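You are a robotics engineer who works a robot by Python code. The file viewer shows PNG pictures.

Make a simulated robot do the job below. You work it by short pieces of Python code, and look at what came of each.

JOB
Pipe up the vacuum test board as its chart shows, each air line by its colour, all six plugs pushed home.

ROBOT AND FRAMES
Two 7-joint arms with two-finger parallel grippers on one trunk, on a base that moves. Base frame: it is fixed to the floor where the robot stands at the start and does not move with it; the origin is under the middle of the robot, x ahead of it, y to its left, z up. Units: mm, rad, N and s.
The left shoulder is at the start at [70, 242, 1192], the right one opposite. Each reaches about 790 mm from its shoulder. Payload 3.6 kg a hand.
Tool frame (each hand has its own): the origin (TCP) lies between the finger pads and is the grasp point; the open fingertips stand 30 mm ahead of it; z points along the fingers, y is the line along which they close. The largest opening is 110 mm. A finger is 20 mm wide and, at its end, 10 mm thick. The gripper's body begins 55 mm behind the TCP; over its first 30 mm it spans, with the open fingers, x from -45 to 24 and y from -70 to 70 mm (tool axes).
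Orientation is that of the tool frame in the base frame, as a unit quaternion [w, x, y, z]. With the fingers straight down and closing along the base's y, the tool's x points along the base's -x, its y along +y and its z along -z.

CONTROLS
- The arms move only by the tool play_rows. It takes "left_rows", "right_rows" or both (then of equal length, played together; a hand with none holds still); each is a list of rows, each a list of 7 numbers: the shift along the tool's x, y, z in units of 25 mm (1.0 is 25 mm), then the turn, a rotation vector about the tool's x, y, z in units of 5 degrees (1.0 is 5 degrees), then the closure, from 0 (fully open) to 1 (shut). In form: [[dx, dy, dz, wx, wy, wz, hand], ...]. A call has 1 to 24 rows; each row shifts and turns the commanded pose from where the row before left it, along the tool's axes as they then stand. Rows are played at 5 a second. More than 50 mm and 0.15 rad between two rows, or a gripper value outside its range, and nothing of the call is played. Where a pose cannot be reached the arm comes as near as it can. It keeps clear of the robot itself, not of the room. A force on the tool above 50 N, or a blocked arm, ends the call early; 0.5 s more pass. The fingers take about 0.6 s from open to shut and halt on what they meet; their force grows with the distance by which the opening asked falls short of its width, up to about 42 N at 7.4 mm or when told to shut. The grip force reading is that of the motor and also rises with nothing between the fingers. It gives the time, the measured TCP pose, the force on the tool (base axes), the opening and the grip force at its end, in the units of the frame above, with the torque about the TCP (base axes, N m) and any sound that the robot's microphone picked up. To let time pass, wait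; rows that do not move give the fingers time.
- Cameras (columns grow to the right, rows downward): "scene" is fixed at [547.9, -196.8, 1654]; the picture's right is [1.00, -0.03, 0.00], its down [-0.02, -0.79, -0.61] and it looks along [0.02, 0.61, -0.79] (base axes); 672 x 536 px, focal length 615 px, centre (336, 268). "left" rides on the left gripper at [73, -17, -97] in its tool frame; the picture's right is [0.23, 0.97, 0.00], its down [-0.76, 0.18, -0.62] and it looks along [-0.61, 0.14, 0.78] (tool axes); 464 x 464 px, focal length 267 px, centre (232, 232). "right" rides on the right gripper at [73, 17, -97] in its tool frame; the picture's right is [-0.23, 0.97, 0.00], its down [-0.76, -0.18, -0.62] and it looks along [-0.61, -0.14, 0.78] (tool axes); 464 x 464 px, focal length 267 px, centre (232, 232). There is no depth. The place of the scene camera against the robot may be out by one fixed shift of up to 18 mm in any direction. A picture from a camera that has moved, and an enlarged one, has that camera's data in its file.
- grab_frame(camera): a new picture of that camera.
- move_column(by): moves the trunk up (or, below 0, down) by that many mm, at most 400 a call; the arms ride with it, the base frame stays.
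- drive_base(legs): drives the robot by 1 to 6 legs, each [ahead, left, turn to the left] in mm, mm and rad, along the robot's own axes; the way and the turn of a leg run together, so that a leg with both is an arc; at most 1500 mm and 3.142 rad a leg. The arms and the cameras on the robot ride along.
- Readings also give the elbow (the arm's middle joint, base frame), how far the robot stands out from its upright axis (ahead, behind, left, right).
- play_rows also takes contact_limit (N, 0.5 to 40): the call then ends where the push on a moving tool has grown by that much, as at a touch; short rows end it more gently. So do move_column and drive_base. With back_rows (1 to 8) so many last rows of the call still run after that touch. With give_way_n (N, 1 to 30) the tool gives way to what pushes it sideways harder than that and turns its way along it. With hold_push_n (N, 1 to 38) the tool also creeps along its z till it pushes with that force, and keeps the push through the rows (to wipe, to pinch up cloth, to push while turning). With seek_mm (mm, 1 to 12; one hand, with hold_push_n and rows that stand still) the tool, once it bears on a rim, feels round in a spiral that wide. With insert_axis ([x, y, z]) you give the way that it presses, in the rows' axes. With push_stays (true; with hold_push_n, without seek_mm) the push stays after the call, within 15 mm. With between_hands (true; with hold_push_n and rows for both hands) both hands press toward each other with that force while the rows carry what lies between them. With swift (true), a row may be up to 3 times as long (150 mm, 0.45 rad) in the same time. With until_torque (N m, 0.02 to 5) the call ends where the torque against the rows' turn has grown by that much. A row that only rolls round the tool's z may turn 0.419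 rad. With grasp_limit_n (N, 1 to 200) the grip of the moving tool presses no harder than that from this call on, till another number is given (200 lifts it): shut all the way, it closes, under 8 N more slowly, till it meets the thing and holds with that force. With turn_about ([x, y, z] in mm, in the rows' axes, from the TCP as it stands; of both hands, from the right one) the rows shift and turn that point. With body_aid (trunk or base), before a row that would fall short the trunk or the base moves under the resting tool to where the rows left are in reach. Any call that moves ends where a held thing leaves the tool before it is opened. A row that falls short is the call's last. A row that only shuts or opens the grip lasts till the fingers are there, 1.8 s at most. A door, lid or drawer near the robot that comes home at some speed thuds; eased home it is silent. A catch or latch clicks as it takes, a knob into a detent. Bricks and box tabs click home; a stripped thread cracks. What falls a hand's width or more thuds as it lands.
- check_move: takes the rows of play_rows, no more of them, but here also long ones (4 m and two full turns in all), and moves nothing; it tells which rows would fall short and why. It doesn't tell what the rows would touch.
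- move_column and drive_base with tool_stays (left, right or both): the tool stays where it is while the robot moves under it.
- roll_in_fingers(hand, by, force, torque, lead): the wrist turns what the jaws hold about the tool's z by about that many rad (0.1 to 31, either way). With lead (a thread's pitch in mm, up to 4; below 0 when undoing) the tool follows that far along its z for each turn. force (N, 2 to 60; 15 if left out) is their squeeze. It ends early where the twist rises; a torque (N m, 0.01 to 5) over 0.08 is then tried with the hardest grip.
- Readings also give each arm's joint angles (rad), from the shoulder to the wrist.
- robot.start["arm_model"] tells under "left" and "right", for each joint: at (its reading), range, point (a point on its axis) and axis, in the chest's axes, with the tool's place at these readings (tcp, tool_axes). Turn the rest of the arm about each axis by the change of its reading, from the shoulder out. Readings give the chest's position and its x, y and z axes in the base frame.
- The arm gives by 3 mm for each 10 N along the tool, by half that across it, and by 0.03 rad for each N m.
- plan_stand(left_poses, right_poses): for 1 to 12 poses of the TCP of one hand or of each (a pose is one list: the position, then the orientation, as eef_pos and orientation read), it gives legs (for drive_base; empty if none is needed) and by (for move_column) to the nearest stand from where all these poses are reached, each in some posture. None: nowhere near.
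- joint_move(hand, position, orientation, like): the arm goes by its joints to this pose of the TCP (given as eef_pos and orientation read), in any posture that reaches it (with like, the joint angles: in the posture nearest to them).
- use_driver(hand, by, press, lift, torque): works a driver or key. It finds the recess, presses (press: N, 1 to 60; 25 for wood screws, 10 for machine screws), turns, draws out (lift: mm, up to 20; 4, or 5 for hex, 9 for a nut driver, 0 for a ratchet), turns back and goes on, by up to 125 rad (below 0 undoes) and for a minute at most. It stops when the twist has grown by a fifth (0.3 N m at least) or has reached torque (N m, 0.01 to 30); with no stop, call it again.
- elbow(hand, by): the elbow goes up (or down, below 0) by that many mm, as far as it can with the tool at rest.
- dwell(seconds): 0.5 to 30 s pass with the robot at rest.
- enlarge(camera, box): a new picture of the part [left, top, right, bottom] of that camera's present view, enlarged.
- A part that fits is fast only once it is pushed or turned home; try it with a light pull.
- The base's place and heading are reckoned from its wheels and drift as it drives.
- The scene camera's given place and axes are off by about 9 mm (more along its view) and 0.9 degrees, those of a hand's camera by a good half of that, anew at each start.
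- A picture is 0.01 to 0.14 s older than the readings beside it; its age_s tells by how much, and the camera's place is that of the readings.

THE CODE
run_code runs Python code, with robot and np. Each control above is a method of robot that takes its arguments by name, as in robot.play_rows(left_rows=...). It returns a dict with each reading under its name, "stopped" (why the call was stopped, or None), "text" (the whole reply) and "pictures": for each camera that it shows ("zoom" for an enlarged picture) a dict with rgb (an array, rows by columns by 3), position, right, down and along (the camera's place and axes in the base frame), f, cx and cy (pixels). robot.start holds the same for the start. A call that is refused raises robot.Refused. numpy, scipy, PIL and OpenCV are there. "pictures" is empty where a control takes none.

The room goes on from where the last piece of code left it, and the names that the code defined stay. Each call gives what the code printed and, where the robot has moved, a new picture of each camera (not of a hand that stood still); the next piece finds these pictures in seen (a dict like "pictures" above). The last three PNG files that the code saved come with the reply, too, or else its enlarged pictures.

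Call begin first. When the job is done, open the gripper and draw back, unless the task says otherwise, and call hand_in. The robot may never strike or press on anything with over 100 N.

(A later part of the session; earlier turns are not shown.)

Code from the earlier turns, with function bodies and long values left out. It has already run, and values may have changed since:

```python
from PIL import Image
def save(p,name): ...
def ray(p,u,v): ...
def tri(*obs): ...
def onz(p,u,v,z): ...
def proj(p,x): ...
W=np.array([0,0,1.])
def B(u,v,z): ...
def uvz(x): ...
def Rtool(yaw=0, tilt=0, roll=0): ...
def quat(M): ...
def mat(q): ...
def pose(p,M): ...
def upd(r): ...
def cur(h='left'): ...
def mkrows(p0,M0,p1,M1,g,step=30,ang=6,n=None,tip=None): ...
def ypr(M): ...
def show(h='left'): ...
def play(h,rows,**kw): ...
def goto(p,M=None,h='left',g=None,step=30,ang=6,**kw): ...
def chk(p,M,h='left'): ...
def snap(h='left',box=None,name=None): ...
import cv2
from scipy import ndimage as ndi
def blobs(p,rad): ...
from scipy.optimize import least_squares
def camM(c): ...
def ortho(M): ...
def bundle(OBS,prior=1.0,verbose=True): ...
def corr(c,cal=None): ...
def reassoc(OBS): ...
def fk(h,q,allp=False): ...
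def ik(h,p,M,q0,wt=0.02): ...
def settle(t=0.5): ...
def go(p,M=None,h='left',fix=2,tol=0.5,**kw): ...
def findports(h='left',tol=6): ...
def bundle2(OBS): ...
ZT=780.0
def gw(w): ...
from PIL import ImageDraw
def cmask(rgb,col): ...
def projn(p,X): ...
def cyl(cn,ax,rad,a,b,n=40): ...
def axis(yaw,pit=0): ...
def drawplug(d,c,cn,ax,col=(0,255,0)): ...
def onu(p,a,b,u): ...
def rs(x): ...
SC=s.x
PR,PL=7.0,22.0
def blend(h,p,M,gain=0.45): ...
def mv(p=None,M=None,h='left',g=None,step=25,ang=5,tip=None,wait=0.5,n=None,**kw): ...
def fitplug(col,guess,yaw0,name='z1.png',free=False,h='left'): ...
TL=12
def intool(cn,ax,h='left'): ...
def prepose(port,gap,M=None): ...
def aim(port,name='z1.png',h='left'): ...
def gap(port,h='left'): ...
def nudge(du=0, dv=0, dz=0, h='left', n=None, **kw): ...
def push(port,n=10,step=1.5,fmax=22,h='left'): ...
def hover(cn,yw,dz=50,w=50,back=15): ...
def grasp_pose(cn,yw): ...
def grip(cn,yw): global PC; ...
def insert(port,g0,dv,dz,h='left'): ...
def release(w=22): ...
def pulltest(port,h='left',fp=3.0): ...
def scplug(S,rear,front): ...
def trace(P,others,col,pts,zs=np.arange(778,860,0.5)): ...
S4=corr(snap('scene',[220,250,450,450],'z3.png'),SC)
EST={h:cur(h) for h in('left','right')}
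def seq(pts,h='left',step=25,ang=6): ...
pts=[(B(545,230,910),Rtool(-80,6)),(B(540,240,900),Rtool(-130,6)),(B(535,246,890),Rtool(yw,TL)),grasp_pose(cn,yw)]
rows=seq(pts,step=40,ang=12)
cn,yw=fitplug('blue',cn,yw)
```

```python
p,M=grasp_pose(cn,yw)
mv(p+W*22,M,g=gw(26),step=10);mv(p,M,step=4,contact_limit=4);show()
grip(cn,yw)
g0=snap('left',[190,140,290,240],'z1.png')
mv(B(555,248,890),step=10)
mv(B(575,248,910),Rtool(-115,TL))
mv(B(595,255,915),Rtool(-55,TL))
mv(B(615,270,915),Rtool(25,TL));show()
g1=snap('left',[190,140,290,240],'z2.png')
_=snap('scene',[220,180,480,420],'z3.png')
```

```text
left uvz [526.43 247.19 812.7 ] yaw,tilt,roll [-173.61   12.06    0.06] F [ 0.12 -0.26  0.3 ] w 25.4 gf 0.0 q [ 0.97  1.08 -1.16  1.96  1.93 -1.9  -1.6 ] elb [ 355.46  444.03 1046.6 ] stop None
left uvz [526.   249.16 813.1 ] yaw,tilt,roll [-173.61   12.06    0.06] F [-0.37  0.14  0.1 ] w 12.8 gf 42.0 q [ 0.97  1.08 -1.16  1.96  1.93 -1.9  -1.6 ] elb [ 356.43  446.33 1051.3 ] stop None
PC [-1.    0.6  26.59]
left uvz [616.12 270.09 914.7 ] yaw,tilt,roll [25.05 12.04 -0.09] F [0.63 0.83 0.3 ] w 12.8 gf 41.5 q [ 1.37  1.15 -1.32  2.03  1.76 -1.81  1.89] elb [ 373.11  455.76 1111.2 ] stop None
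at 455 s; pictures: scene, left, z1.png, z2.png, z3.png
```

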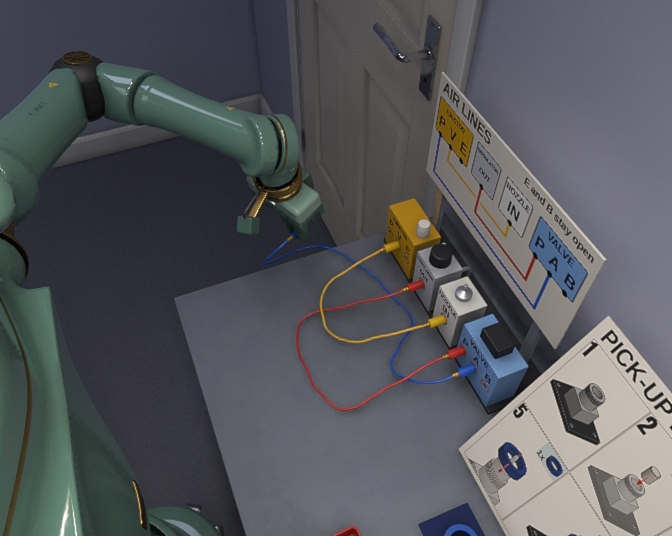

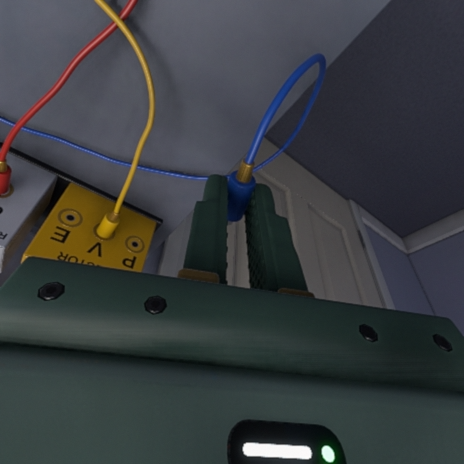

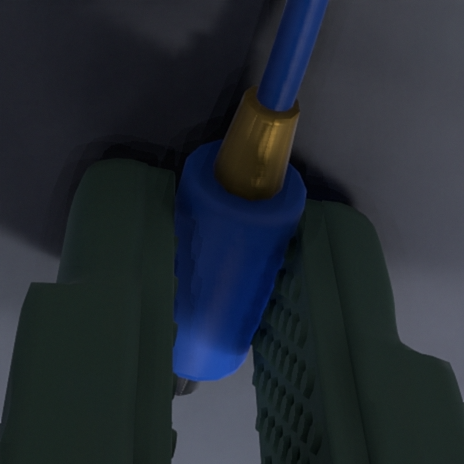

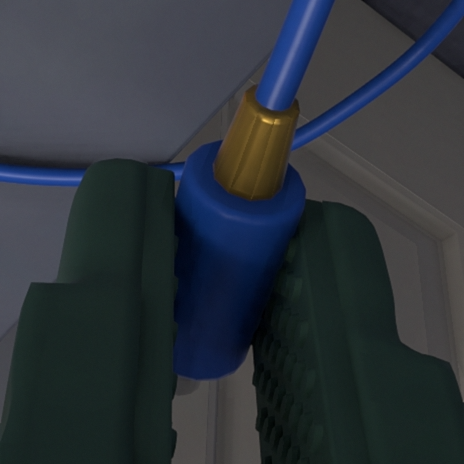

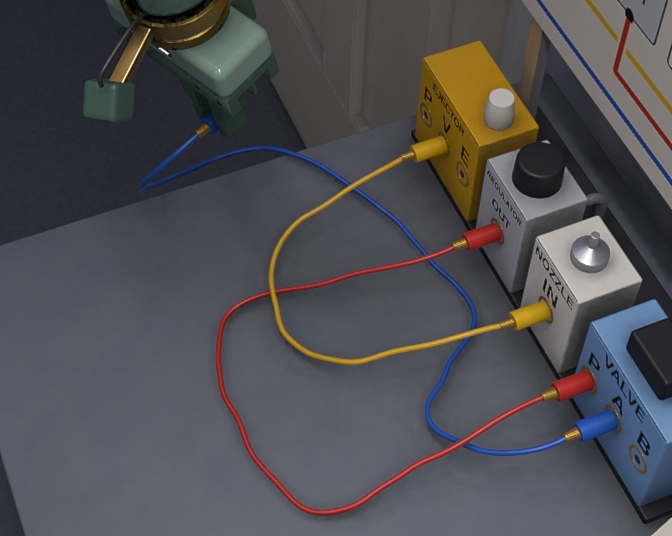

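```python
PC=np.array([2.2,0.6,26.0]);DZ=0.8
mv(B(700,275,885),Rtool(20,TL),step=10)
p,M=prepose('EP',30);mv(p+W*DZ+B(0,4,4),M,step=6,contact_limit=5)
p,M=prepose('EP',12);mv(p+W*DZ,M,step=4,contact_limit=5);show()
e=aim('EP')
_=snap('scene',[220,180,480,420],'z3.png')
```

```text
left uvz [745.81 263.54 855.9 ] yaw,tilt,roll [ 0.88 11.87  0.32] F [ 0.12  0.6  -0.9 ] w 12.8 gf 42.1 q [ 1.3   0.79 -1.24  1.36  1.63 -1.61  1.04] elb [ 444.96  384.   1068.5 ] stop None
EE seen minus model [ 0.   -0.12  0.08]
gap 12.4 port minus aim (u,v,z) [ 0.01 -0.45 -1.01]
at 462 s; pictures: scene, left, z1.png, z3.png
```

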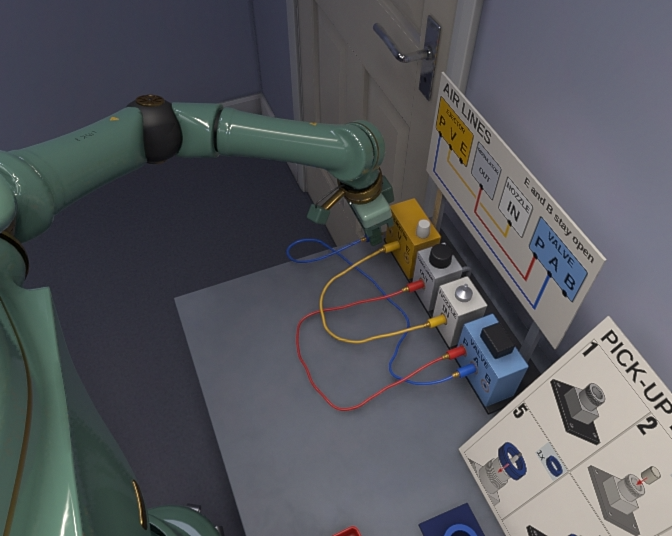

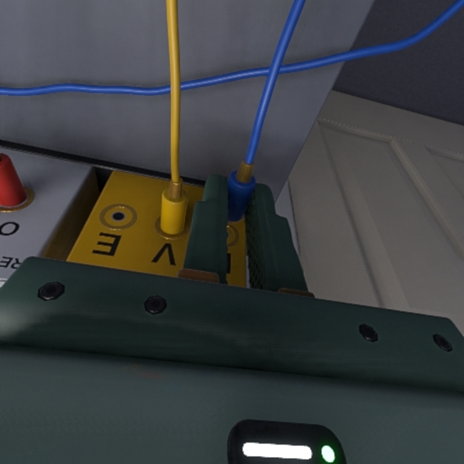

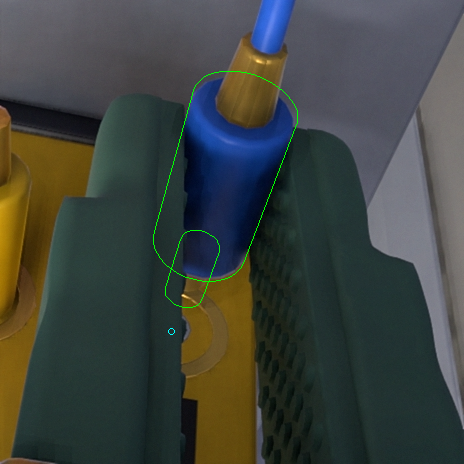

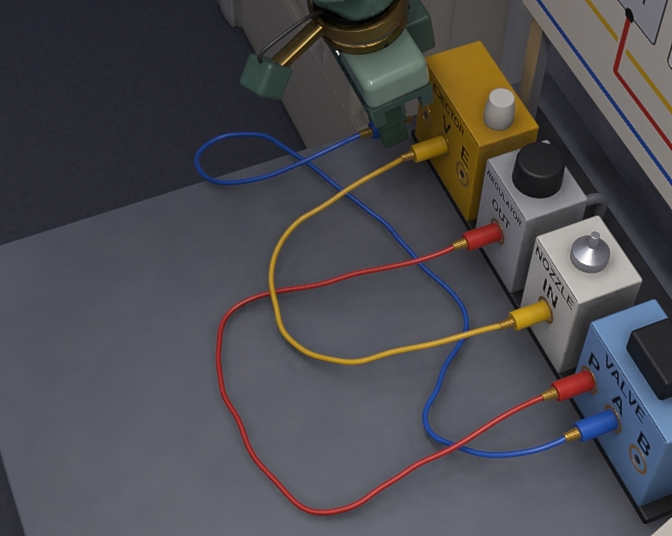

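```python
mv(B(700,275,880),Rtool(5,TL),step=8)
mv(B(540,270,900),Rtool(10,TL),step=12)
mv(B(500,260,860),Rtool(20,TL),step=10,contact_limit=5);show()
_=snap('scene',[180,180,480,420],'z3.png')
```

```text
left uvz [499.47 259.03 862.2 ] yaw,tilt,roll [19.88 11.88  0.03] F [-0.88 -0.63  0.3 ] w 12.8 gf 41.6 q [ 1.09  1.35 -1.34  2.41  1.46 -1.65  1.96] elb [ 305.49  484.18 1107.6 ] stop None
at 471 s; pictures: scene, left, z3.png
```

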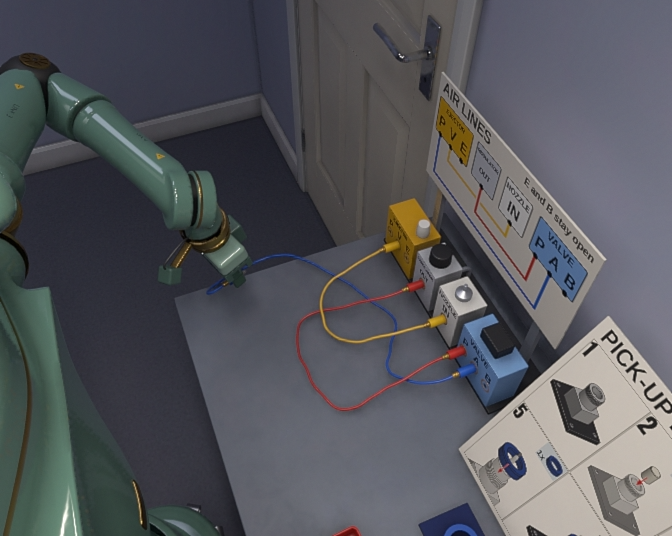

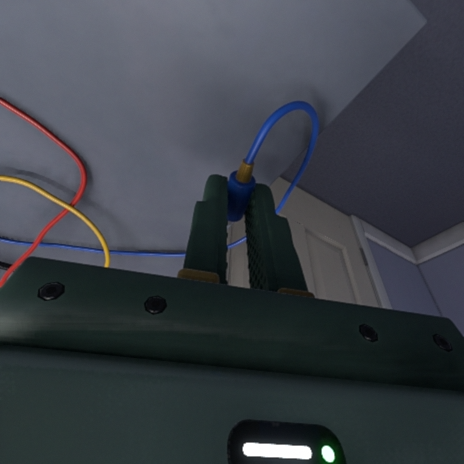

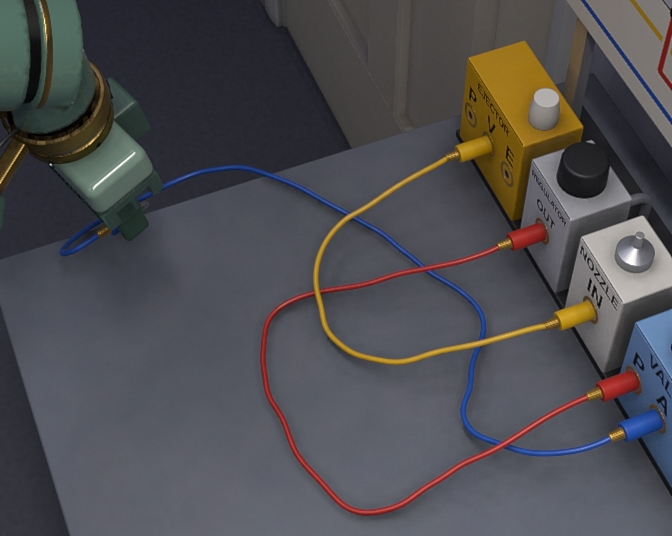

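```python
mv(B(490,120,850),Rtool(10,TL),step=12,contact_limit=5);show()
_=snap('scene',[180,180,480,420],'z1.png')
mv(B(505,150,900),Rtool(10,TL),step=12,contact_limit=5)
mv(B(540,300,880),Rtool(25,TL),step=12,contact_limit=5);show()
_=snap('scene',[180,180,480,420],'z3.png')
```

```text
left uvz [491.21 120.8  849.7 ] yaw,tilt,roll [10.07 11.89 -0.05] F [-0.83 -0.22 -0.8 ] w 12.8 gf 42.1 q [ 1.16  0.86 -1.49  2.41  1.51 -2.    2.35] elb [ 412.61  401.39 1039.6 ] stop None
left uvz [539.36 301.19 880.8 ] yaw,tilt,roll [24.94 12.04 -0.08] F [-0.81 -0.44 -0.6 ] w 12.8 gf 42.1 q [ 1.16  1.38 -1.29  2.25  1.58 -1.62  1.84] elb [ 298.5   484.34 1119.6 ] stop None
at 488 s; pictures: scene, left, z1.png, z3.png
```

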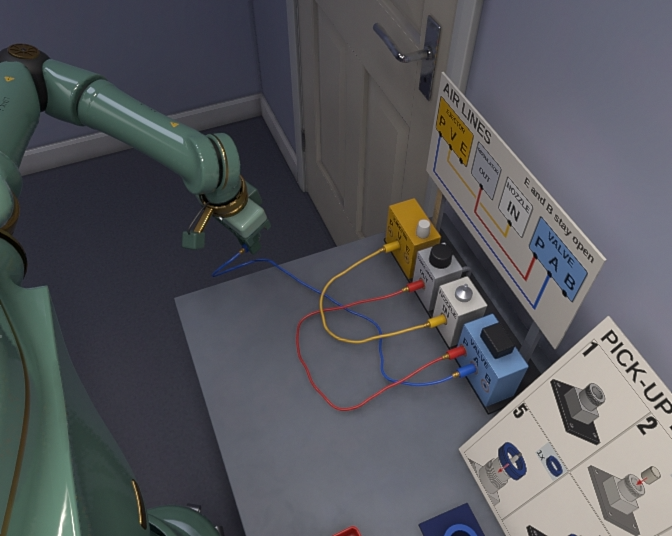

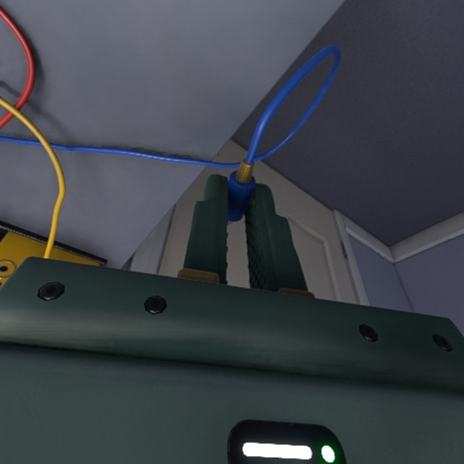

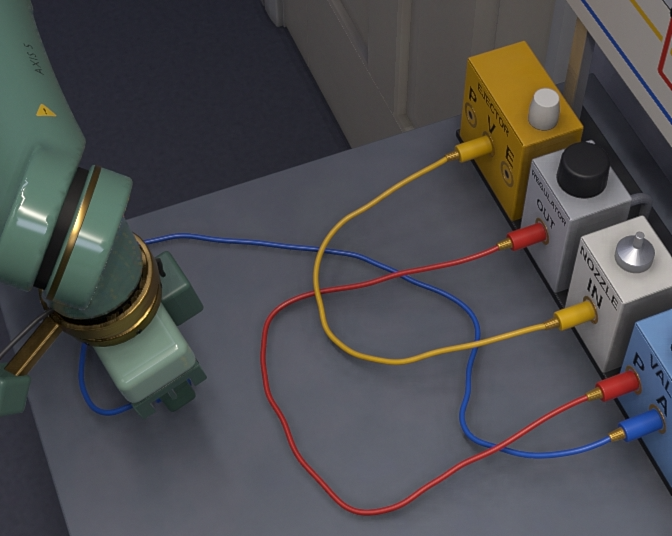

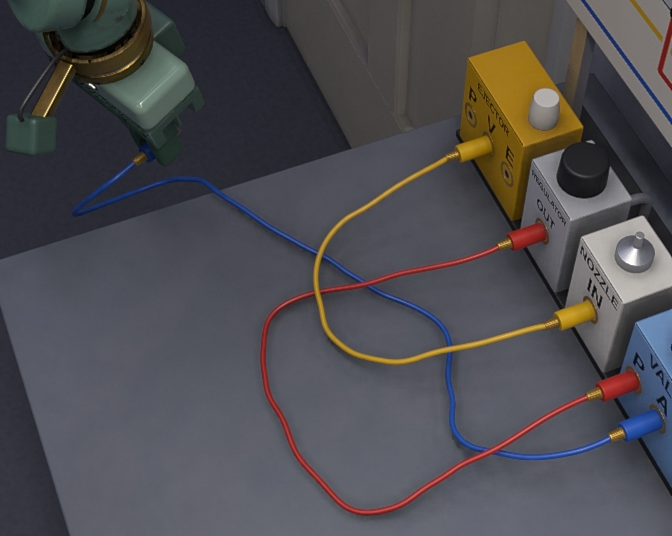

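```python
q=[1.3,1.1,-1.5,2.0,-2.1,1.8,0.3]
for p,a in(((520,210,1000),(150,TL)),((520,210,812),(150,TL)),((580,250,900),(90,TL)),((640,265,900),(20,TL)),((765,264,855),(0.7,TL))):
    q,e,el=ik('left',B(*p),Rtool(*a),q);print(p,a,q,e,el)
pts=[(B(540,260,900),Rtool(-40,TL)),(B(535,230,895),Rtool(-110,TL)),(B(525,215,880),Rtool(-165,TL)),(B(520,215,840),Rtool(-210,TL)),(B(520,215,814),Rtool(-210,TL))]
rows=seq(pts,step=40,ang=14);print(len(rows),robot.check_move(left_rows=rows)['text'])
```

```text
(520, 210, 1000) (150, 12) [ 1.82  1.05 -1.58  2.17 -2.17  2.21 -0.17] 0.0 [ 404.43  437.72 1175.62]
(520, 210, 812) (150, 12) [ 1.37  0.98 -1.69  2.02 -2.38  1.77  0.02] 0.0 [ 408.75  423.86 1087.52]
(580, 250, 900) (90, 12) [ 1.76  1.03 -1.85  2.04 -2.36  1.83 -1.1 ] 0.0 [ 410.39  433.76 1157.71]
(640, 265, 900) (20, 12) [ 1.83  1.06 -1.93  1.92 -2.25  1.45 -2.29] 0.0 [ 400.03  441.1  1167.31]
(765, 264, 855) (0.7, 12) [ 1.65  0.74 -1.83  1.24 -1.99  1.25 -2.92] 0.0 [ 472.48  370.31 1131.94]
19 every row is in reach
at 488 s; pictures: scene
```

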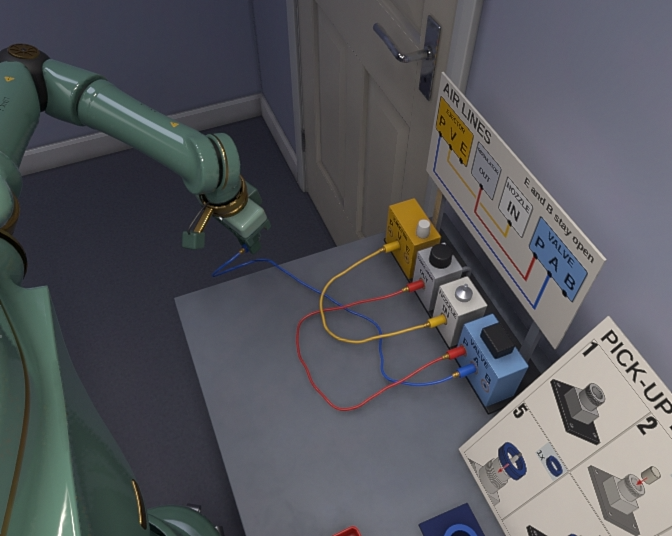

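```python
for p,M in [(B(540,270,895),Rtool(-40,TL)),(B(530,250,895),Rtool(-110,TL)),(B(515,235,885),Rtool(-170,TL)),(B(515,230,870),Rtool(-215,TL))]:
    mv(p,M)
show()
_=snap('scene',[180,180,480,420],'z3.png')
for y in(-240,-255,-265): chk(B(520,225,814),Rtool(y,TL))
```

```text
left uvz [514.58 230.16 868.8 ] yaw,tilt,roll [144.86  11.67   0.1 ] F [-0.42  0.59  0.1 ] w 12.8 gf 42.5 q [ 1.12  1.06 -1.21  2.14  2.07 -2.18 -1.95] elb [ 375.14  438.98 1066.6 ] stop None
every row is in reach
every row is in reach
every row is in reach
at 502 s; pictures: scene, left, z3.png
```

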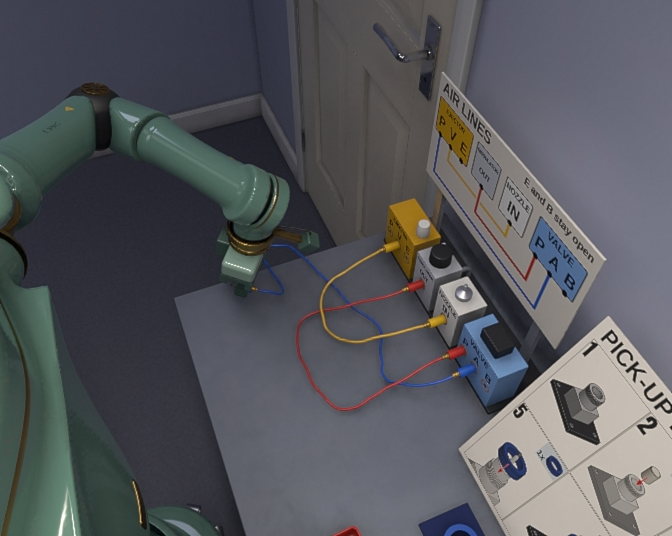

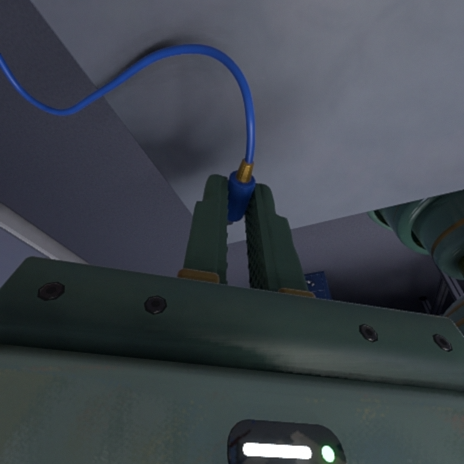

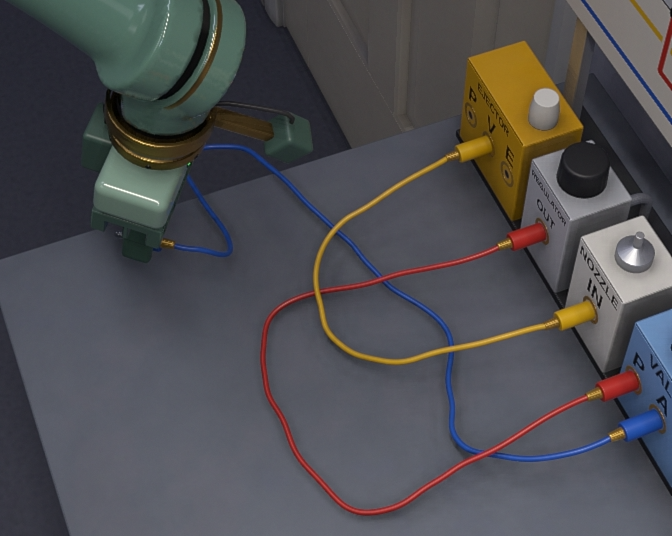

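```python
mv(B(490,150,870),Rtool(-245,TL),step=10)
mv(B(490,140,860),Rtool(-268,TL),step=10);show()
_=snap('scene',[180,180,480,420],'z3.png')
for p in((500,150),(500,200),(520,230),(540,250)):
    print(p,ik('left',B(*p,812),Rtool(90,TL),[1.2,1.1,-1.3,2.2,1.7,-1.9,2.9]),ik('left',B(*p,812),Rtool(-270,TL),[1.1,1.0,-1.3,2.2,1.7,-2.2,-2.9]))
```

```text
left uvz [489.32 140.2  860.  ] yaw,tilt,roll [92.23 12.04  0.14] F [ 0.36 -0.46 -0.8 ] w 12.8 gf 42.0 q [ 1.12  0.78 -1.33  2.29  2.01 -2.43 -2.32] elb [ 424.64  380.53 1026.8 ] stop None
(500, 150) (array([ 2.04,  0.5 , -2.56,  2.01,  1.94, -0.98,  2.99]), np.float64(22.0), array([ 499.8 ,  317.99, 1220.82])) (array([ 1.06,  0.8 , -1.41,  2.18,  1.73, -2.2 , -2.59]), np.float64(0.0), array([ 412.55,  385.86, 1016.43]))
(500, 200) (array([ 2.04,  0.74, -2.56,  2.08,  1.78, -1.06,  2.99]), np.float64(18.9), array([ 462.4 ,  379.61, 1208.47])) (array([ 1.  ,  0.96, -1.33,  2.21,  1.67, -2.11, -2.77]), np.float64(0.0), array([ 378.4 ,  421.18, 1030.68]))
(520, 230) (array([ 2.04,  0.81, -2.56,  2.05,  1.73, -1.11,  2.99]), np.float64(13.1), array([ 448.54,  395.97, 1204.98])) (array([ 0.99,  1.02, -1.28,  2.15,  1.65, -2.04, -2.93]), np.float64(0.0), array([ 367.5 ,  432.86, 1040.51]))
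(540, 250) (array([ 2.04,  0.82, -2.56,  2.01,  1.71, -1.12,  2.99]), np.float64(8.2), array([ 445.27,  399.54, 1204.05])) (array([ 0.52,  0.82, -0.62,  2.07,  1.7 , -2.48, -2.99]), np.float64(0.0), array([323.8 , 398.97, 958.64]))
at 507 s; pictures: scene, left, z3.png
```

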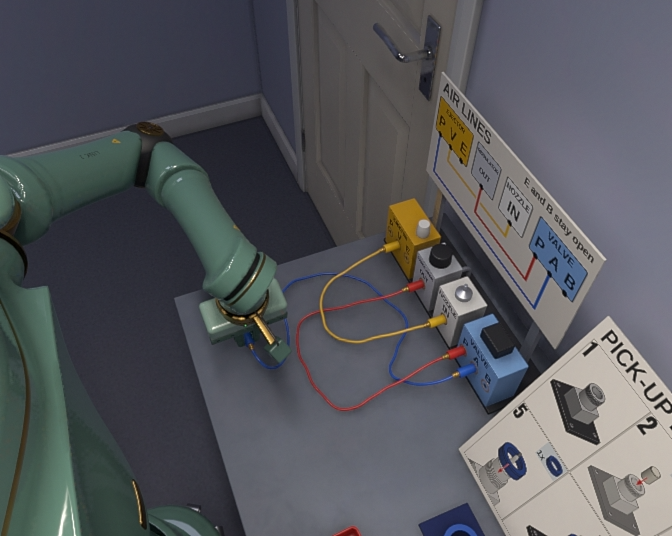

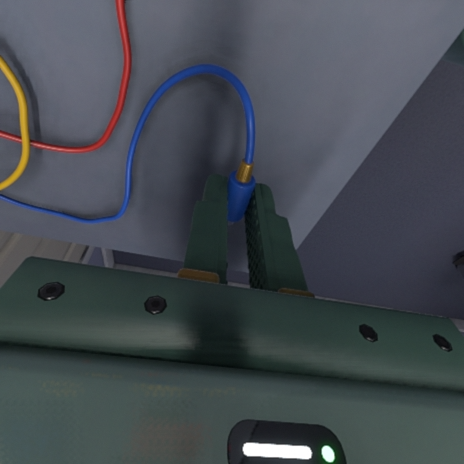

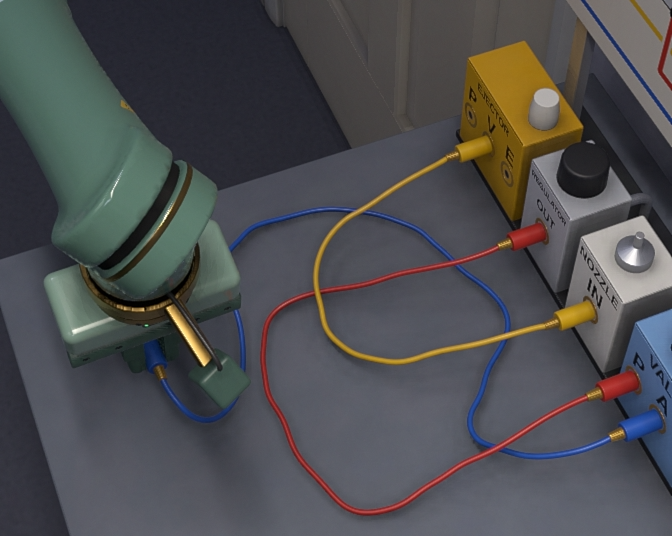

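```python
mv(B(490,125,860),Rtool(-200,TL),step=10)
mv(B(500,100,850),Rtool(-125,TL),step=10)
mv(B(500,100,813.5),step=4,contact_limit=4);show()
_=snap('scene',[180,180,480,420],'z1.png')
mv(g=gw(20),n=4);settle(1)
_=snap('left',[170,100,330,260],'z2.png')
mv(g=gw(45),n=6);settle(1)
_=snap('left',[170,100,330,260],'z3.png')
```

```text
left uvz [499.27 100.46 815.2 ] yaw,tilt,roll [-124.96   11.69    0.08] F [ 0.26  0.12 -0.2 ] w 12.8 gf 41.8 q [ 1.11  0.85 -1.42  2.13  1.72 -1.67 -0.43] elb [ 413.49  395.5  1032.6 ] stop None
at 523 s; pictures: scene, left, z1.png, z2.png, z3.png
```

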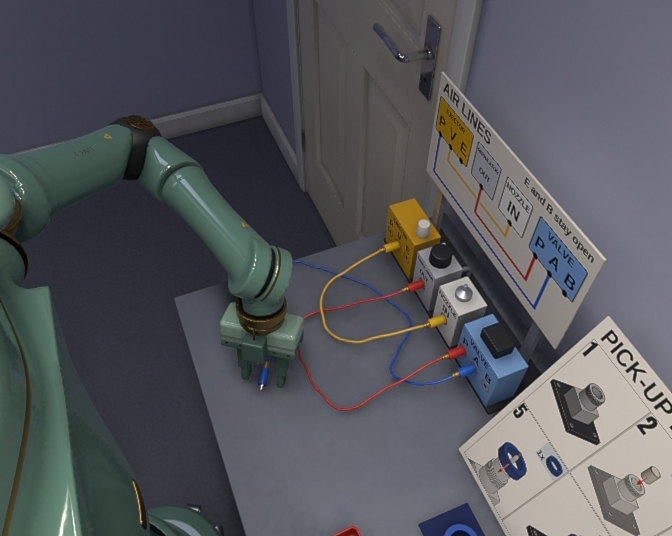

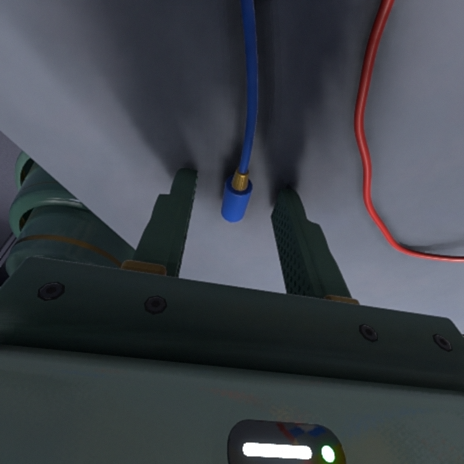

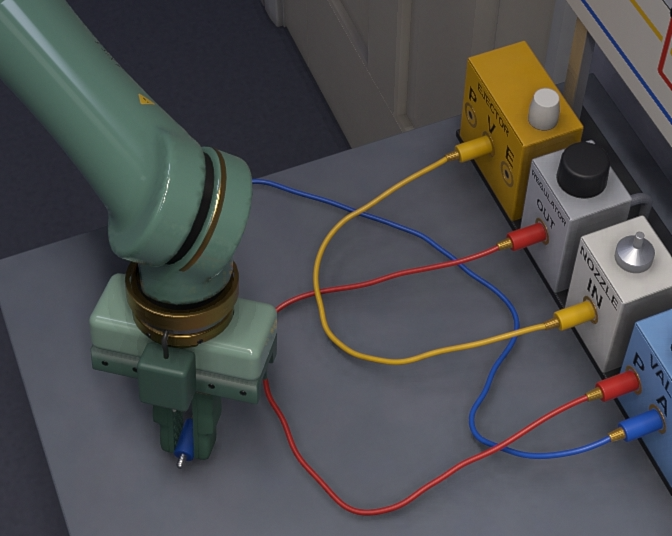

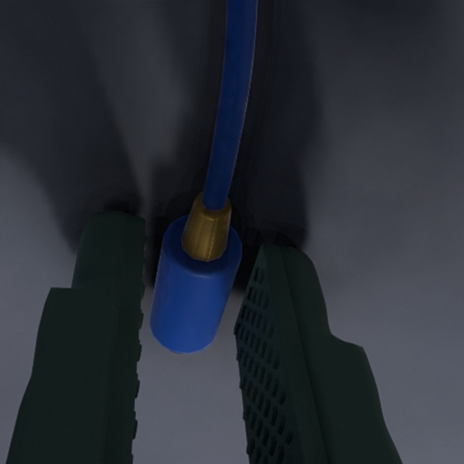

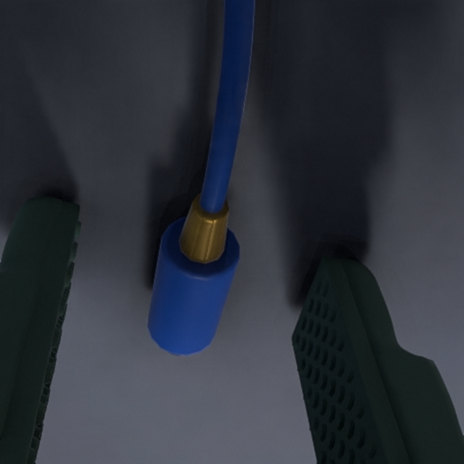

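```python
mv(B(505,110,900),step=15)
mv(B(540,260,1080),Rtool(-125,TL));show()
q,e,el=ik('left',B(540,260,1080),Rtool(235,TL),[1.8,1.2,-1.5,2.2,-2.1,2.2,1.2]);print(q,e,el)
try:
    r=upd(robot.joint_move(hand='left',position=[float(x) for x in B(540,260,1080)],orientation=quat(Rtool(235,TL)),like=[float(x) for x in q]));print(r['stopped'])
except robot.Refused as e: print(e)
settle();EST['left']=cur();show()
p,M=prepose('EP',-9)
pts=[(B(505,110,880),Rtool(235,TL)),(B(500,100,812),Rtool(235,TL)),(B(500,150,880),Rtool(180,TL)),(B(540,230,890),Rtool(100,TL)),(B(640,265,890),Rtool(20,TL)),(p,M)]
rows=seq(pts,step=70,ang=25);print(len(rows),robot.check_move(left_rows=rows)['text'])
```

```text
left uvz [ 540.78  258.35 1081.8 ] yaw,tilt,roll [-125.23   12.03   -0.01] F [-0.12  0.26 -0.2 ] w 44.5 gf 0.1 q [ 1.8   1.24 -1.29  2.01  2.8  -2.31 -0.48] elb [ 350.12  466.22 1179.2 ] stop None
[ 1.91  1.25 -1.41  2.01 -1.98  2.25  1.  ] 0.0 [ 348.2   469.32 1185.59]
None
left uvz [ 540.66  260.32 1079.4 ] yaw,tilt,roll [-125.05   12.01    0.13] F [ 0.37 -0.14  0.6 ] w 44.5 gf 0.2 q [ 1.92  1.25 -1.43  2.01 -1.97  2.24  1.  ] elb [ 346.63  471.7  1186.3 ] stop None
18 every row is in reach
at 535 s; pictures: scene, left
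```

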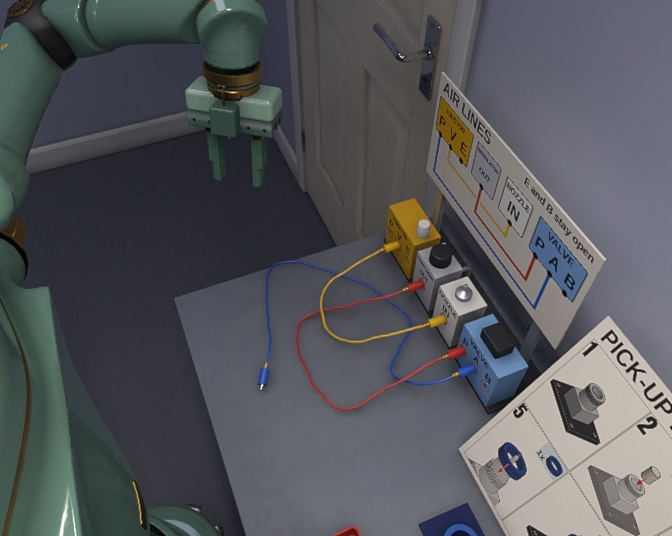

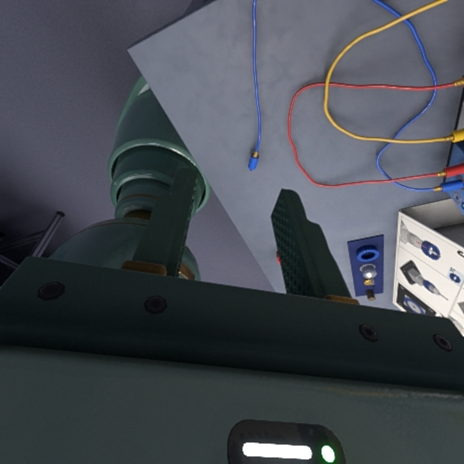

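```python
cn,yw=B(497,97,787),233
mv(B(505,110,920),Rtool(235,TL))
hover(cn,yw,back=10)
cn,yw=fitplug('blue',cn,yw)
p,M=grasp_pose(cn,yw)
mv(p+W*22,M,g=gw(26),step=10);mv(p,M,step=4,contact_limit=4);show()
cn,yw=fitplug('blue',cn,yw,'z2.png');print(intool(cn,axis(yw)))
```

```text
left uvz [504.04 106.04 860.2 ] yaw,tilt,roll [-126.8    12.15   -0.08] F [ 0.43  0.58 -0.7 ] w 50.5 gf 0.0 q [ 1.32  0.89 -1.5   2.19 -2.26  1.66  1.71] elb [ 424.22  407.28 1074.6 ] stop None
plug [492.94  93.91 239.67] med 0.18502829656721023
left uvz [494.04  98.47 811.  ] yaw,tilt,roll [-120.16   12.07   -0.13] F [ 0.43 -0.27 -0.2 ] w 25.5 gf 0.0 q [ 1.19  0.86 -1.52  2.15 -2.38  1.57  1.87] elb [ 417.18  397.64 1041.6 ] stop None
plug [494.55  95.1  237.39] med 0.37322794462556597
(array([ 1.27,  1.42, 24.94]), array([-0.98, -0.04,  0.21]))
at 543 s; pictures: scene, left, z1.png, z2.png
```

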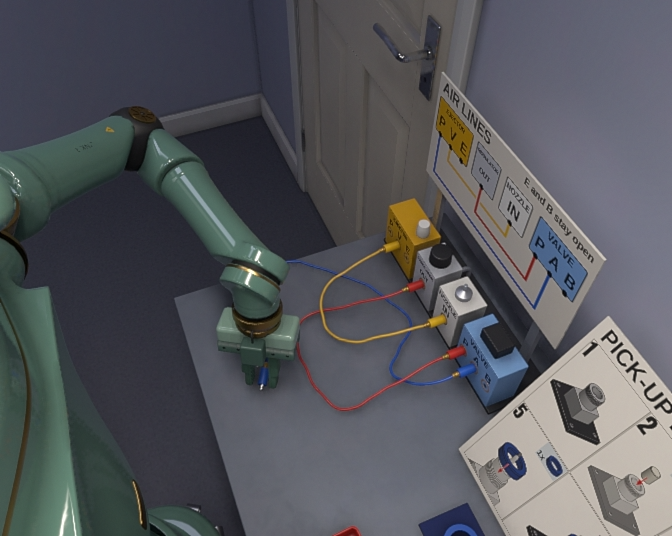

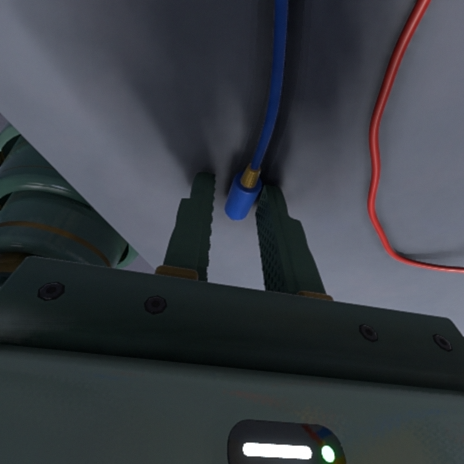

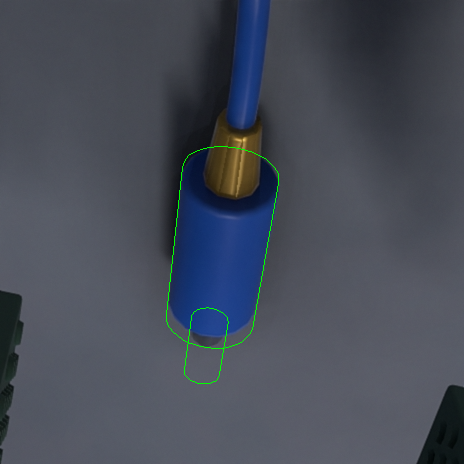

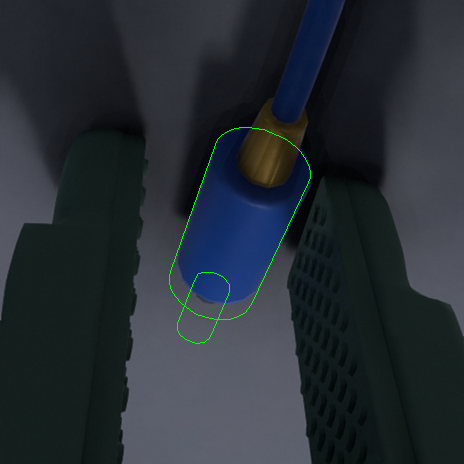

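```python
def fitpitch(col,guess,yaw0,name='z1.png',h='left'):
    full=corr(snap(h));uv=proj(full,guess);dist=(guess-full['position'])@full['along']
    s=int(max(78,70*267/dist));l=int(np.clip(uv[0]-s/2,0,464-s));t=int(np.clip(uv[1]-s/2,0,464-s))
    z=snap(h,[l,t,l+s,t+s]);c=corr(z);k=c['f']/dist
    m0=cmask(z['rgb'],col);ks=int(10*k)|1
    m=cv2.morphologyEx(ndi.binary_fill_holes(m0).astype('uint8'),cv2.MORPH_OPEN,cv2.getStructuringElement(cv2.MORPH_ELLIPSE,(ks,ks)))
    lab,n=ndi.label(m);uz=proj(c,guess)
    i=min(range(1,n+1),key=lambda i:np.hypot(*(np.array(ndi.center_of_mass(lab==i))[::-1]-uz)))
    mm=ndi.binary_dilation(lab==i,iterations=int(7*k))&m0
    cs=cv2.findContours(mm.astype('uint8'),cv2.RETR_EXTERNAL,cv2.CHAIN_APPROX_NONE)[0];cs=max(cs,key=len)[:,0,:]+0.5
    def geo(x): return B(x[0],x[1],ZT+PR+12*abs(np.sin(np.radians(x[3])))),axis(x[2],x[3])
    def res(x):
        cc,ax=geo(x);L=26.2
        H=cv2.convexHull(projn(c,np.vstack([cyl(cc,ax,PR,-L/2+.8,L/2-.8),cyl(cc,ax,PR-.8,-L/2,L/2)])).astype(np.float32))
        return np.array([cv2.pointPolygonTest(H,(float(a),float(b)),True)-0.5 for a,b in cs[::3]])/k
    g=uvz(guess);x0=np.array([g[0],g[1],yaw0,-5.])
    s=least_squares(lambda d:res(x0+d-1),np.ones(4),loss='cauchy',f_scale=0.25,diff_step=0.02);x=x0+s.x-1
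    im=Image.fromarray(np.asarray(z['rgb']).astype('uint8'));d=ImageDraw.Draw(im);drawplug(d,c,*geo(x));im.save(name)
    print('plug',x,'med',np.median(np.abs(s.fun)));return geo(x),x
gg,x=fitpitch('blue',cn,yw)
_=snap('scene',[215,330,315,410],'z2.png')
```

```text
plug [495.1   98.43 239.07  -9.28] med 0.1579562124333939
at 543 s; pictures: z1.png, z2.png
```

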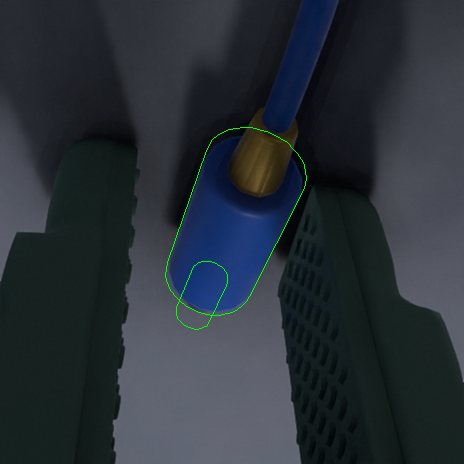

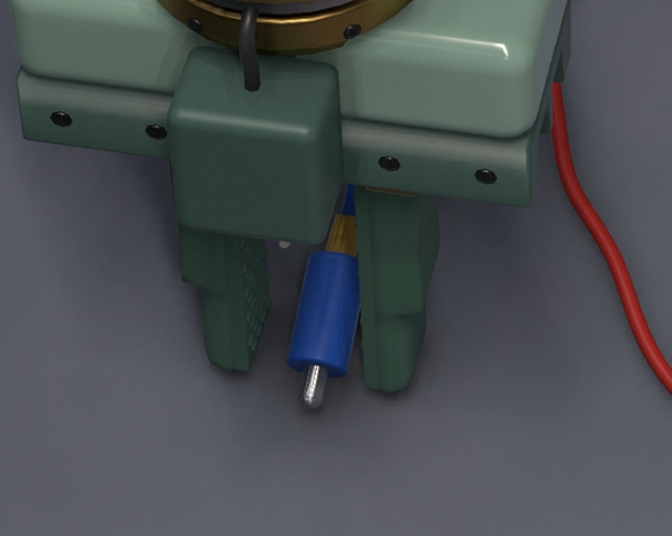

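```python
cc,ax=gg
M=Rtool(238,2);p=cc-M@np.array([-1.2,0,24.5]);print(uvz(p))
mv(p,M,g=gw(32),step=2,ang=2,contact_limit=4);show()
gg,x=fitpitch('blue',cc,238);print(intool(*gg))
mv(g=gw(18),n=2);mv(g=1.0,n=3);show()
g0=snap('left',[190,140,290,240],'z2.png')
```

```text
[496.19 100.18 813.38]
left uvz [497.29  98.32 812.6 ] yaw,tilt,roll [-122.3     1.81   -0.14] F [-0.76  0.82  0.7 ] w 32.4 gf 0.1 q [ 1.27  0.79 -1.63  2.19 -2.57  1.72  1.92] elb [ 438.7   384.11 1052.  ] stop None
plug [494.78  97.85 239.89 -12.05] med 0.09680807198877422
(array([-1.49, -0.8 , 23.59]), array([-0.97,  0.03,  0.24]))
left uvz [497.45  98.47 812.4 ] yaw,tilt,roll [-122.3     1.81   -0.14] F [ 0.53  0.55 -0.5 ] w 12.5 gf 41.8 q [ 1.27  0.79 -1.63  2.19 -2.57  1.72  1.92] elb [ 438.7   384.11 1052.  ] stop None
at 548 s; pictures: scene, left, z1.png, z2.png
```

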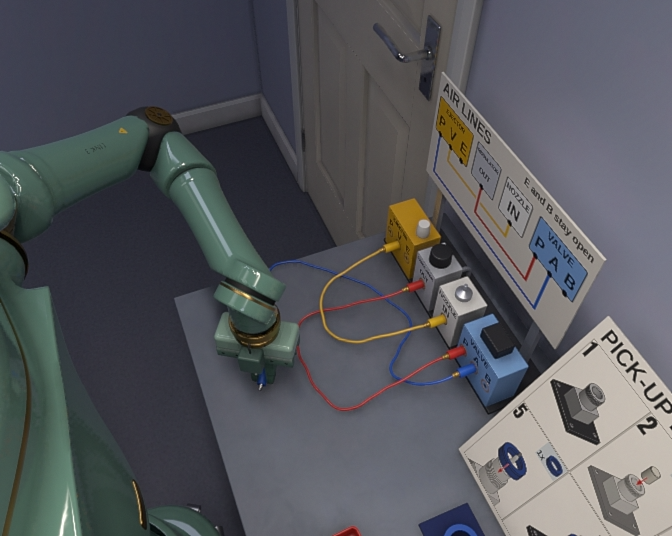

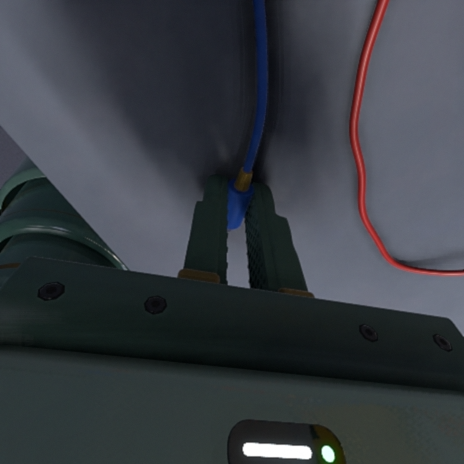

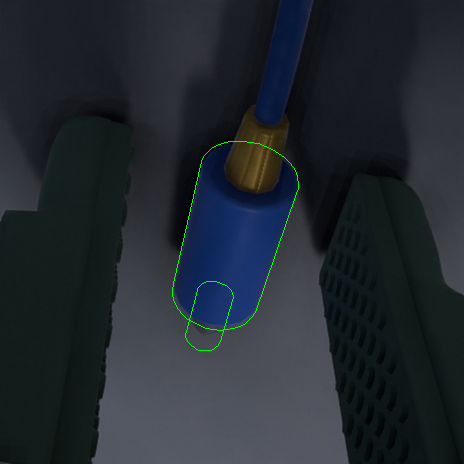

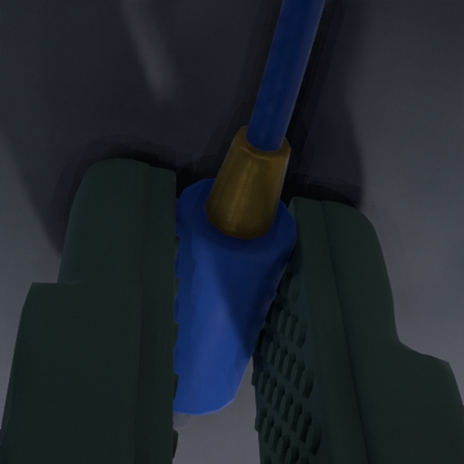

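```python
PC=np.array([-1.1,0.6,23.9])
mv(B(497,105,870),Rtool(235,8),step=10)
mv(B(490,150,875),Rtool(170,TL),step=12)
mv(B(500,200,875),Rtool(105,TL),step=12)
_=snap('scene',[180,180,480,420],'z1.png')
mv(B(570,260,880),Rtool(55,TL),step=12)
mv(B(670,275,880),Rtool(20,TL),step=12);show()
g1=snap('left',[190,140,290,240],'z2.png')
_=snap('scene',[180,180,480,420],'z3.png')
```

```text
left uvz [670.97 273.62 880.1 ] yaw,tilt,roll [20.13 12.6  -0.03] F [-0.98 -0.06 -0.3 ] w 12.5 gf 41.8 q [ 1.97  0.95 -2.19  1.77 -2.08  1.23 -2.25] elb [ 426.5   420.74 1187.8 ] stop None
at 563 s; pictures: scene, left, z1.png, z2.png, z3.png
```

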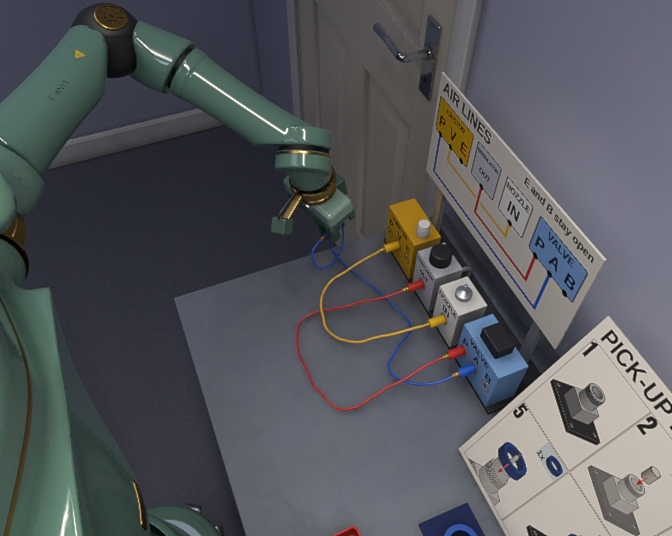

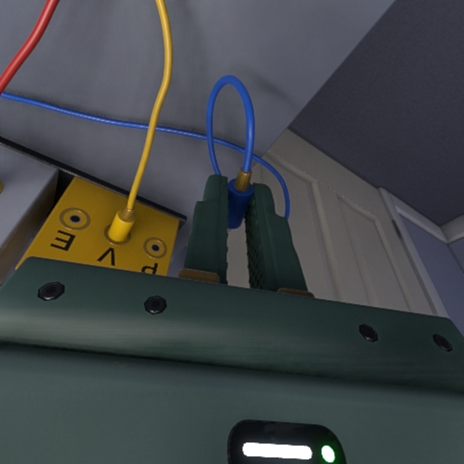

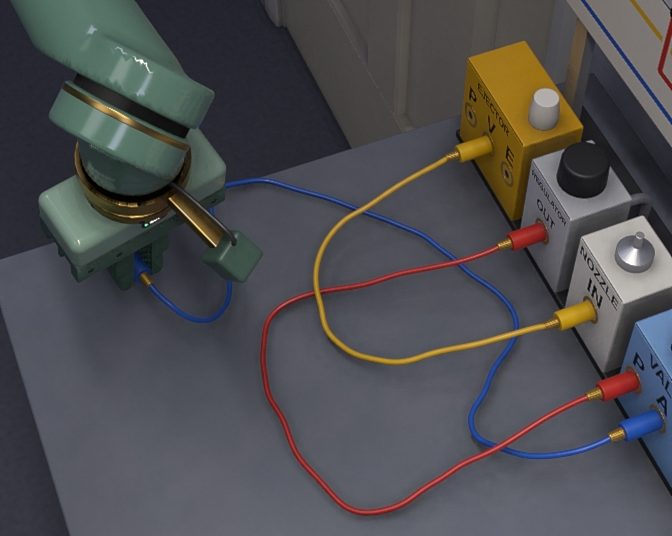

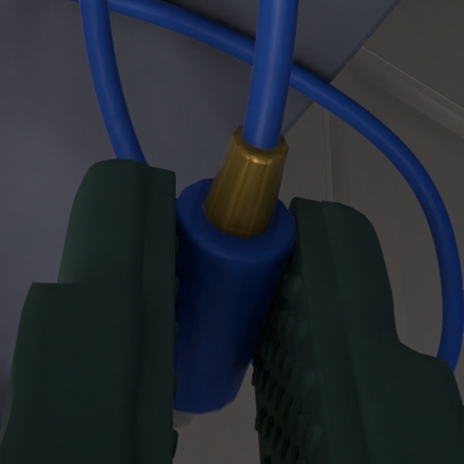

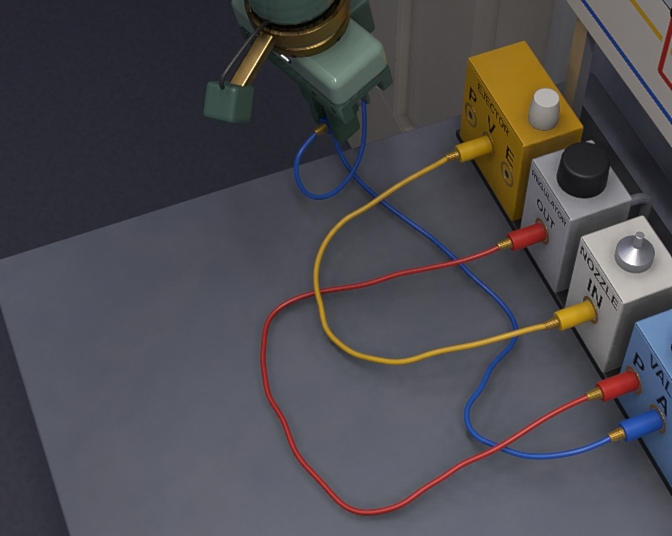

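```python
mv(B(600,260,950),Rtool(40,TL),step=12)
mv(B(520,220,1050),Rtool(70,TL),step=12,contact_limit=3);show()
_=snap('scene',[160,80,480,420],'z3.png')
```

```text
left uvz [ 519.77  219.24 1050.8 ] yaw,tilt,roll [70.13 11.93  0.  ] F [-0.48 -0.14 -0.4 ] w 12.5 gf 41.9 q [ 2.4   1.05 -2.01  2.33 -2.03  1.98 -1.37] elb [ 374.87  436.84 1258.8 ] stop None
at 572 s; pictures: scene, left, z3.png
```

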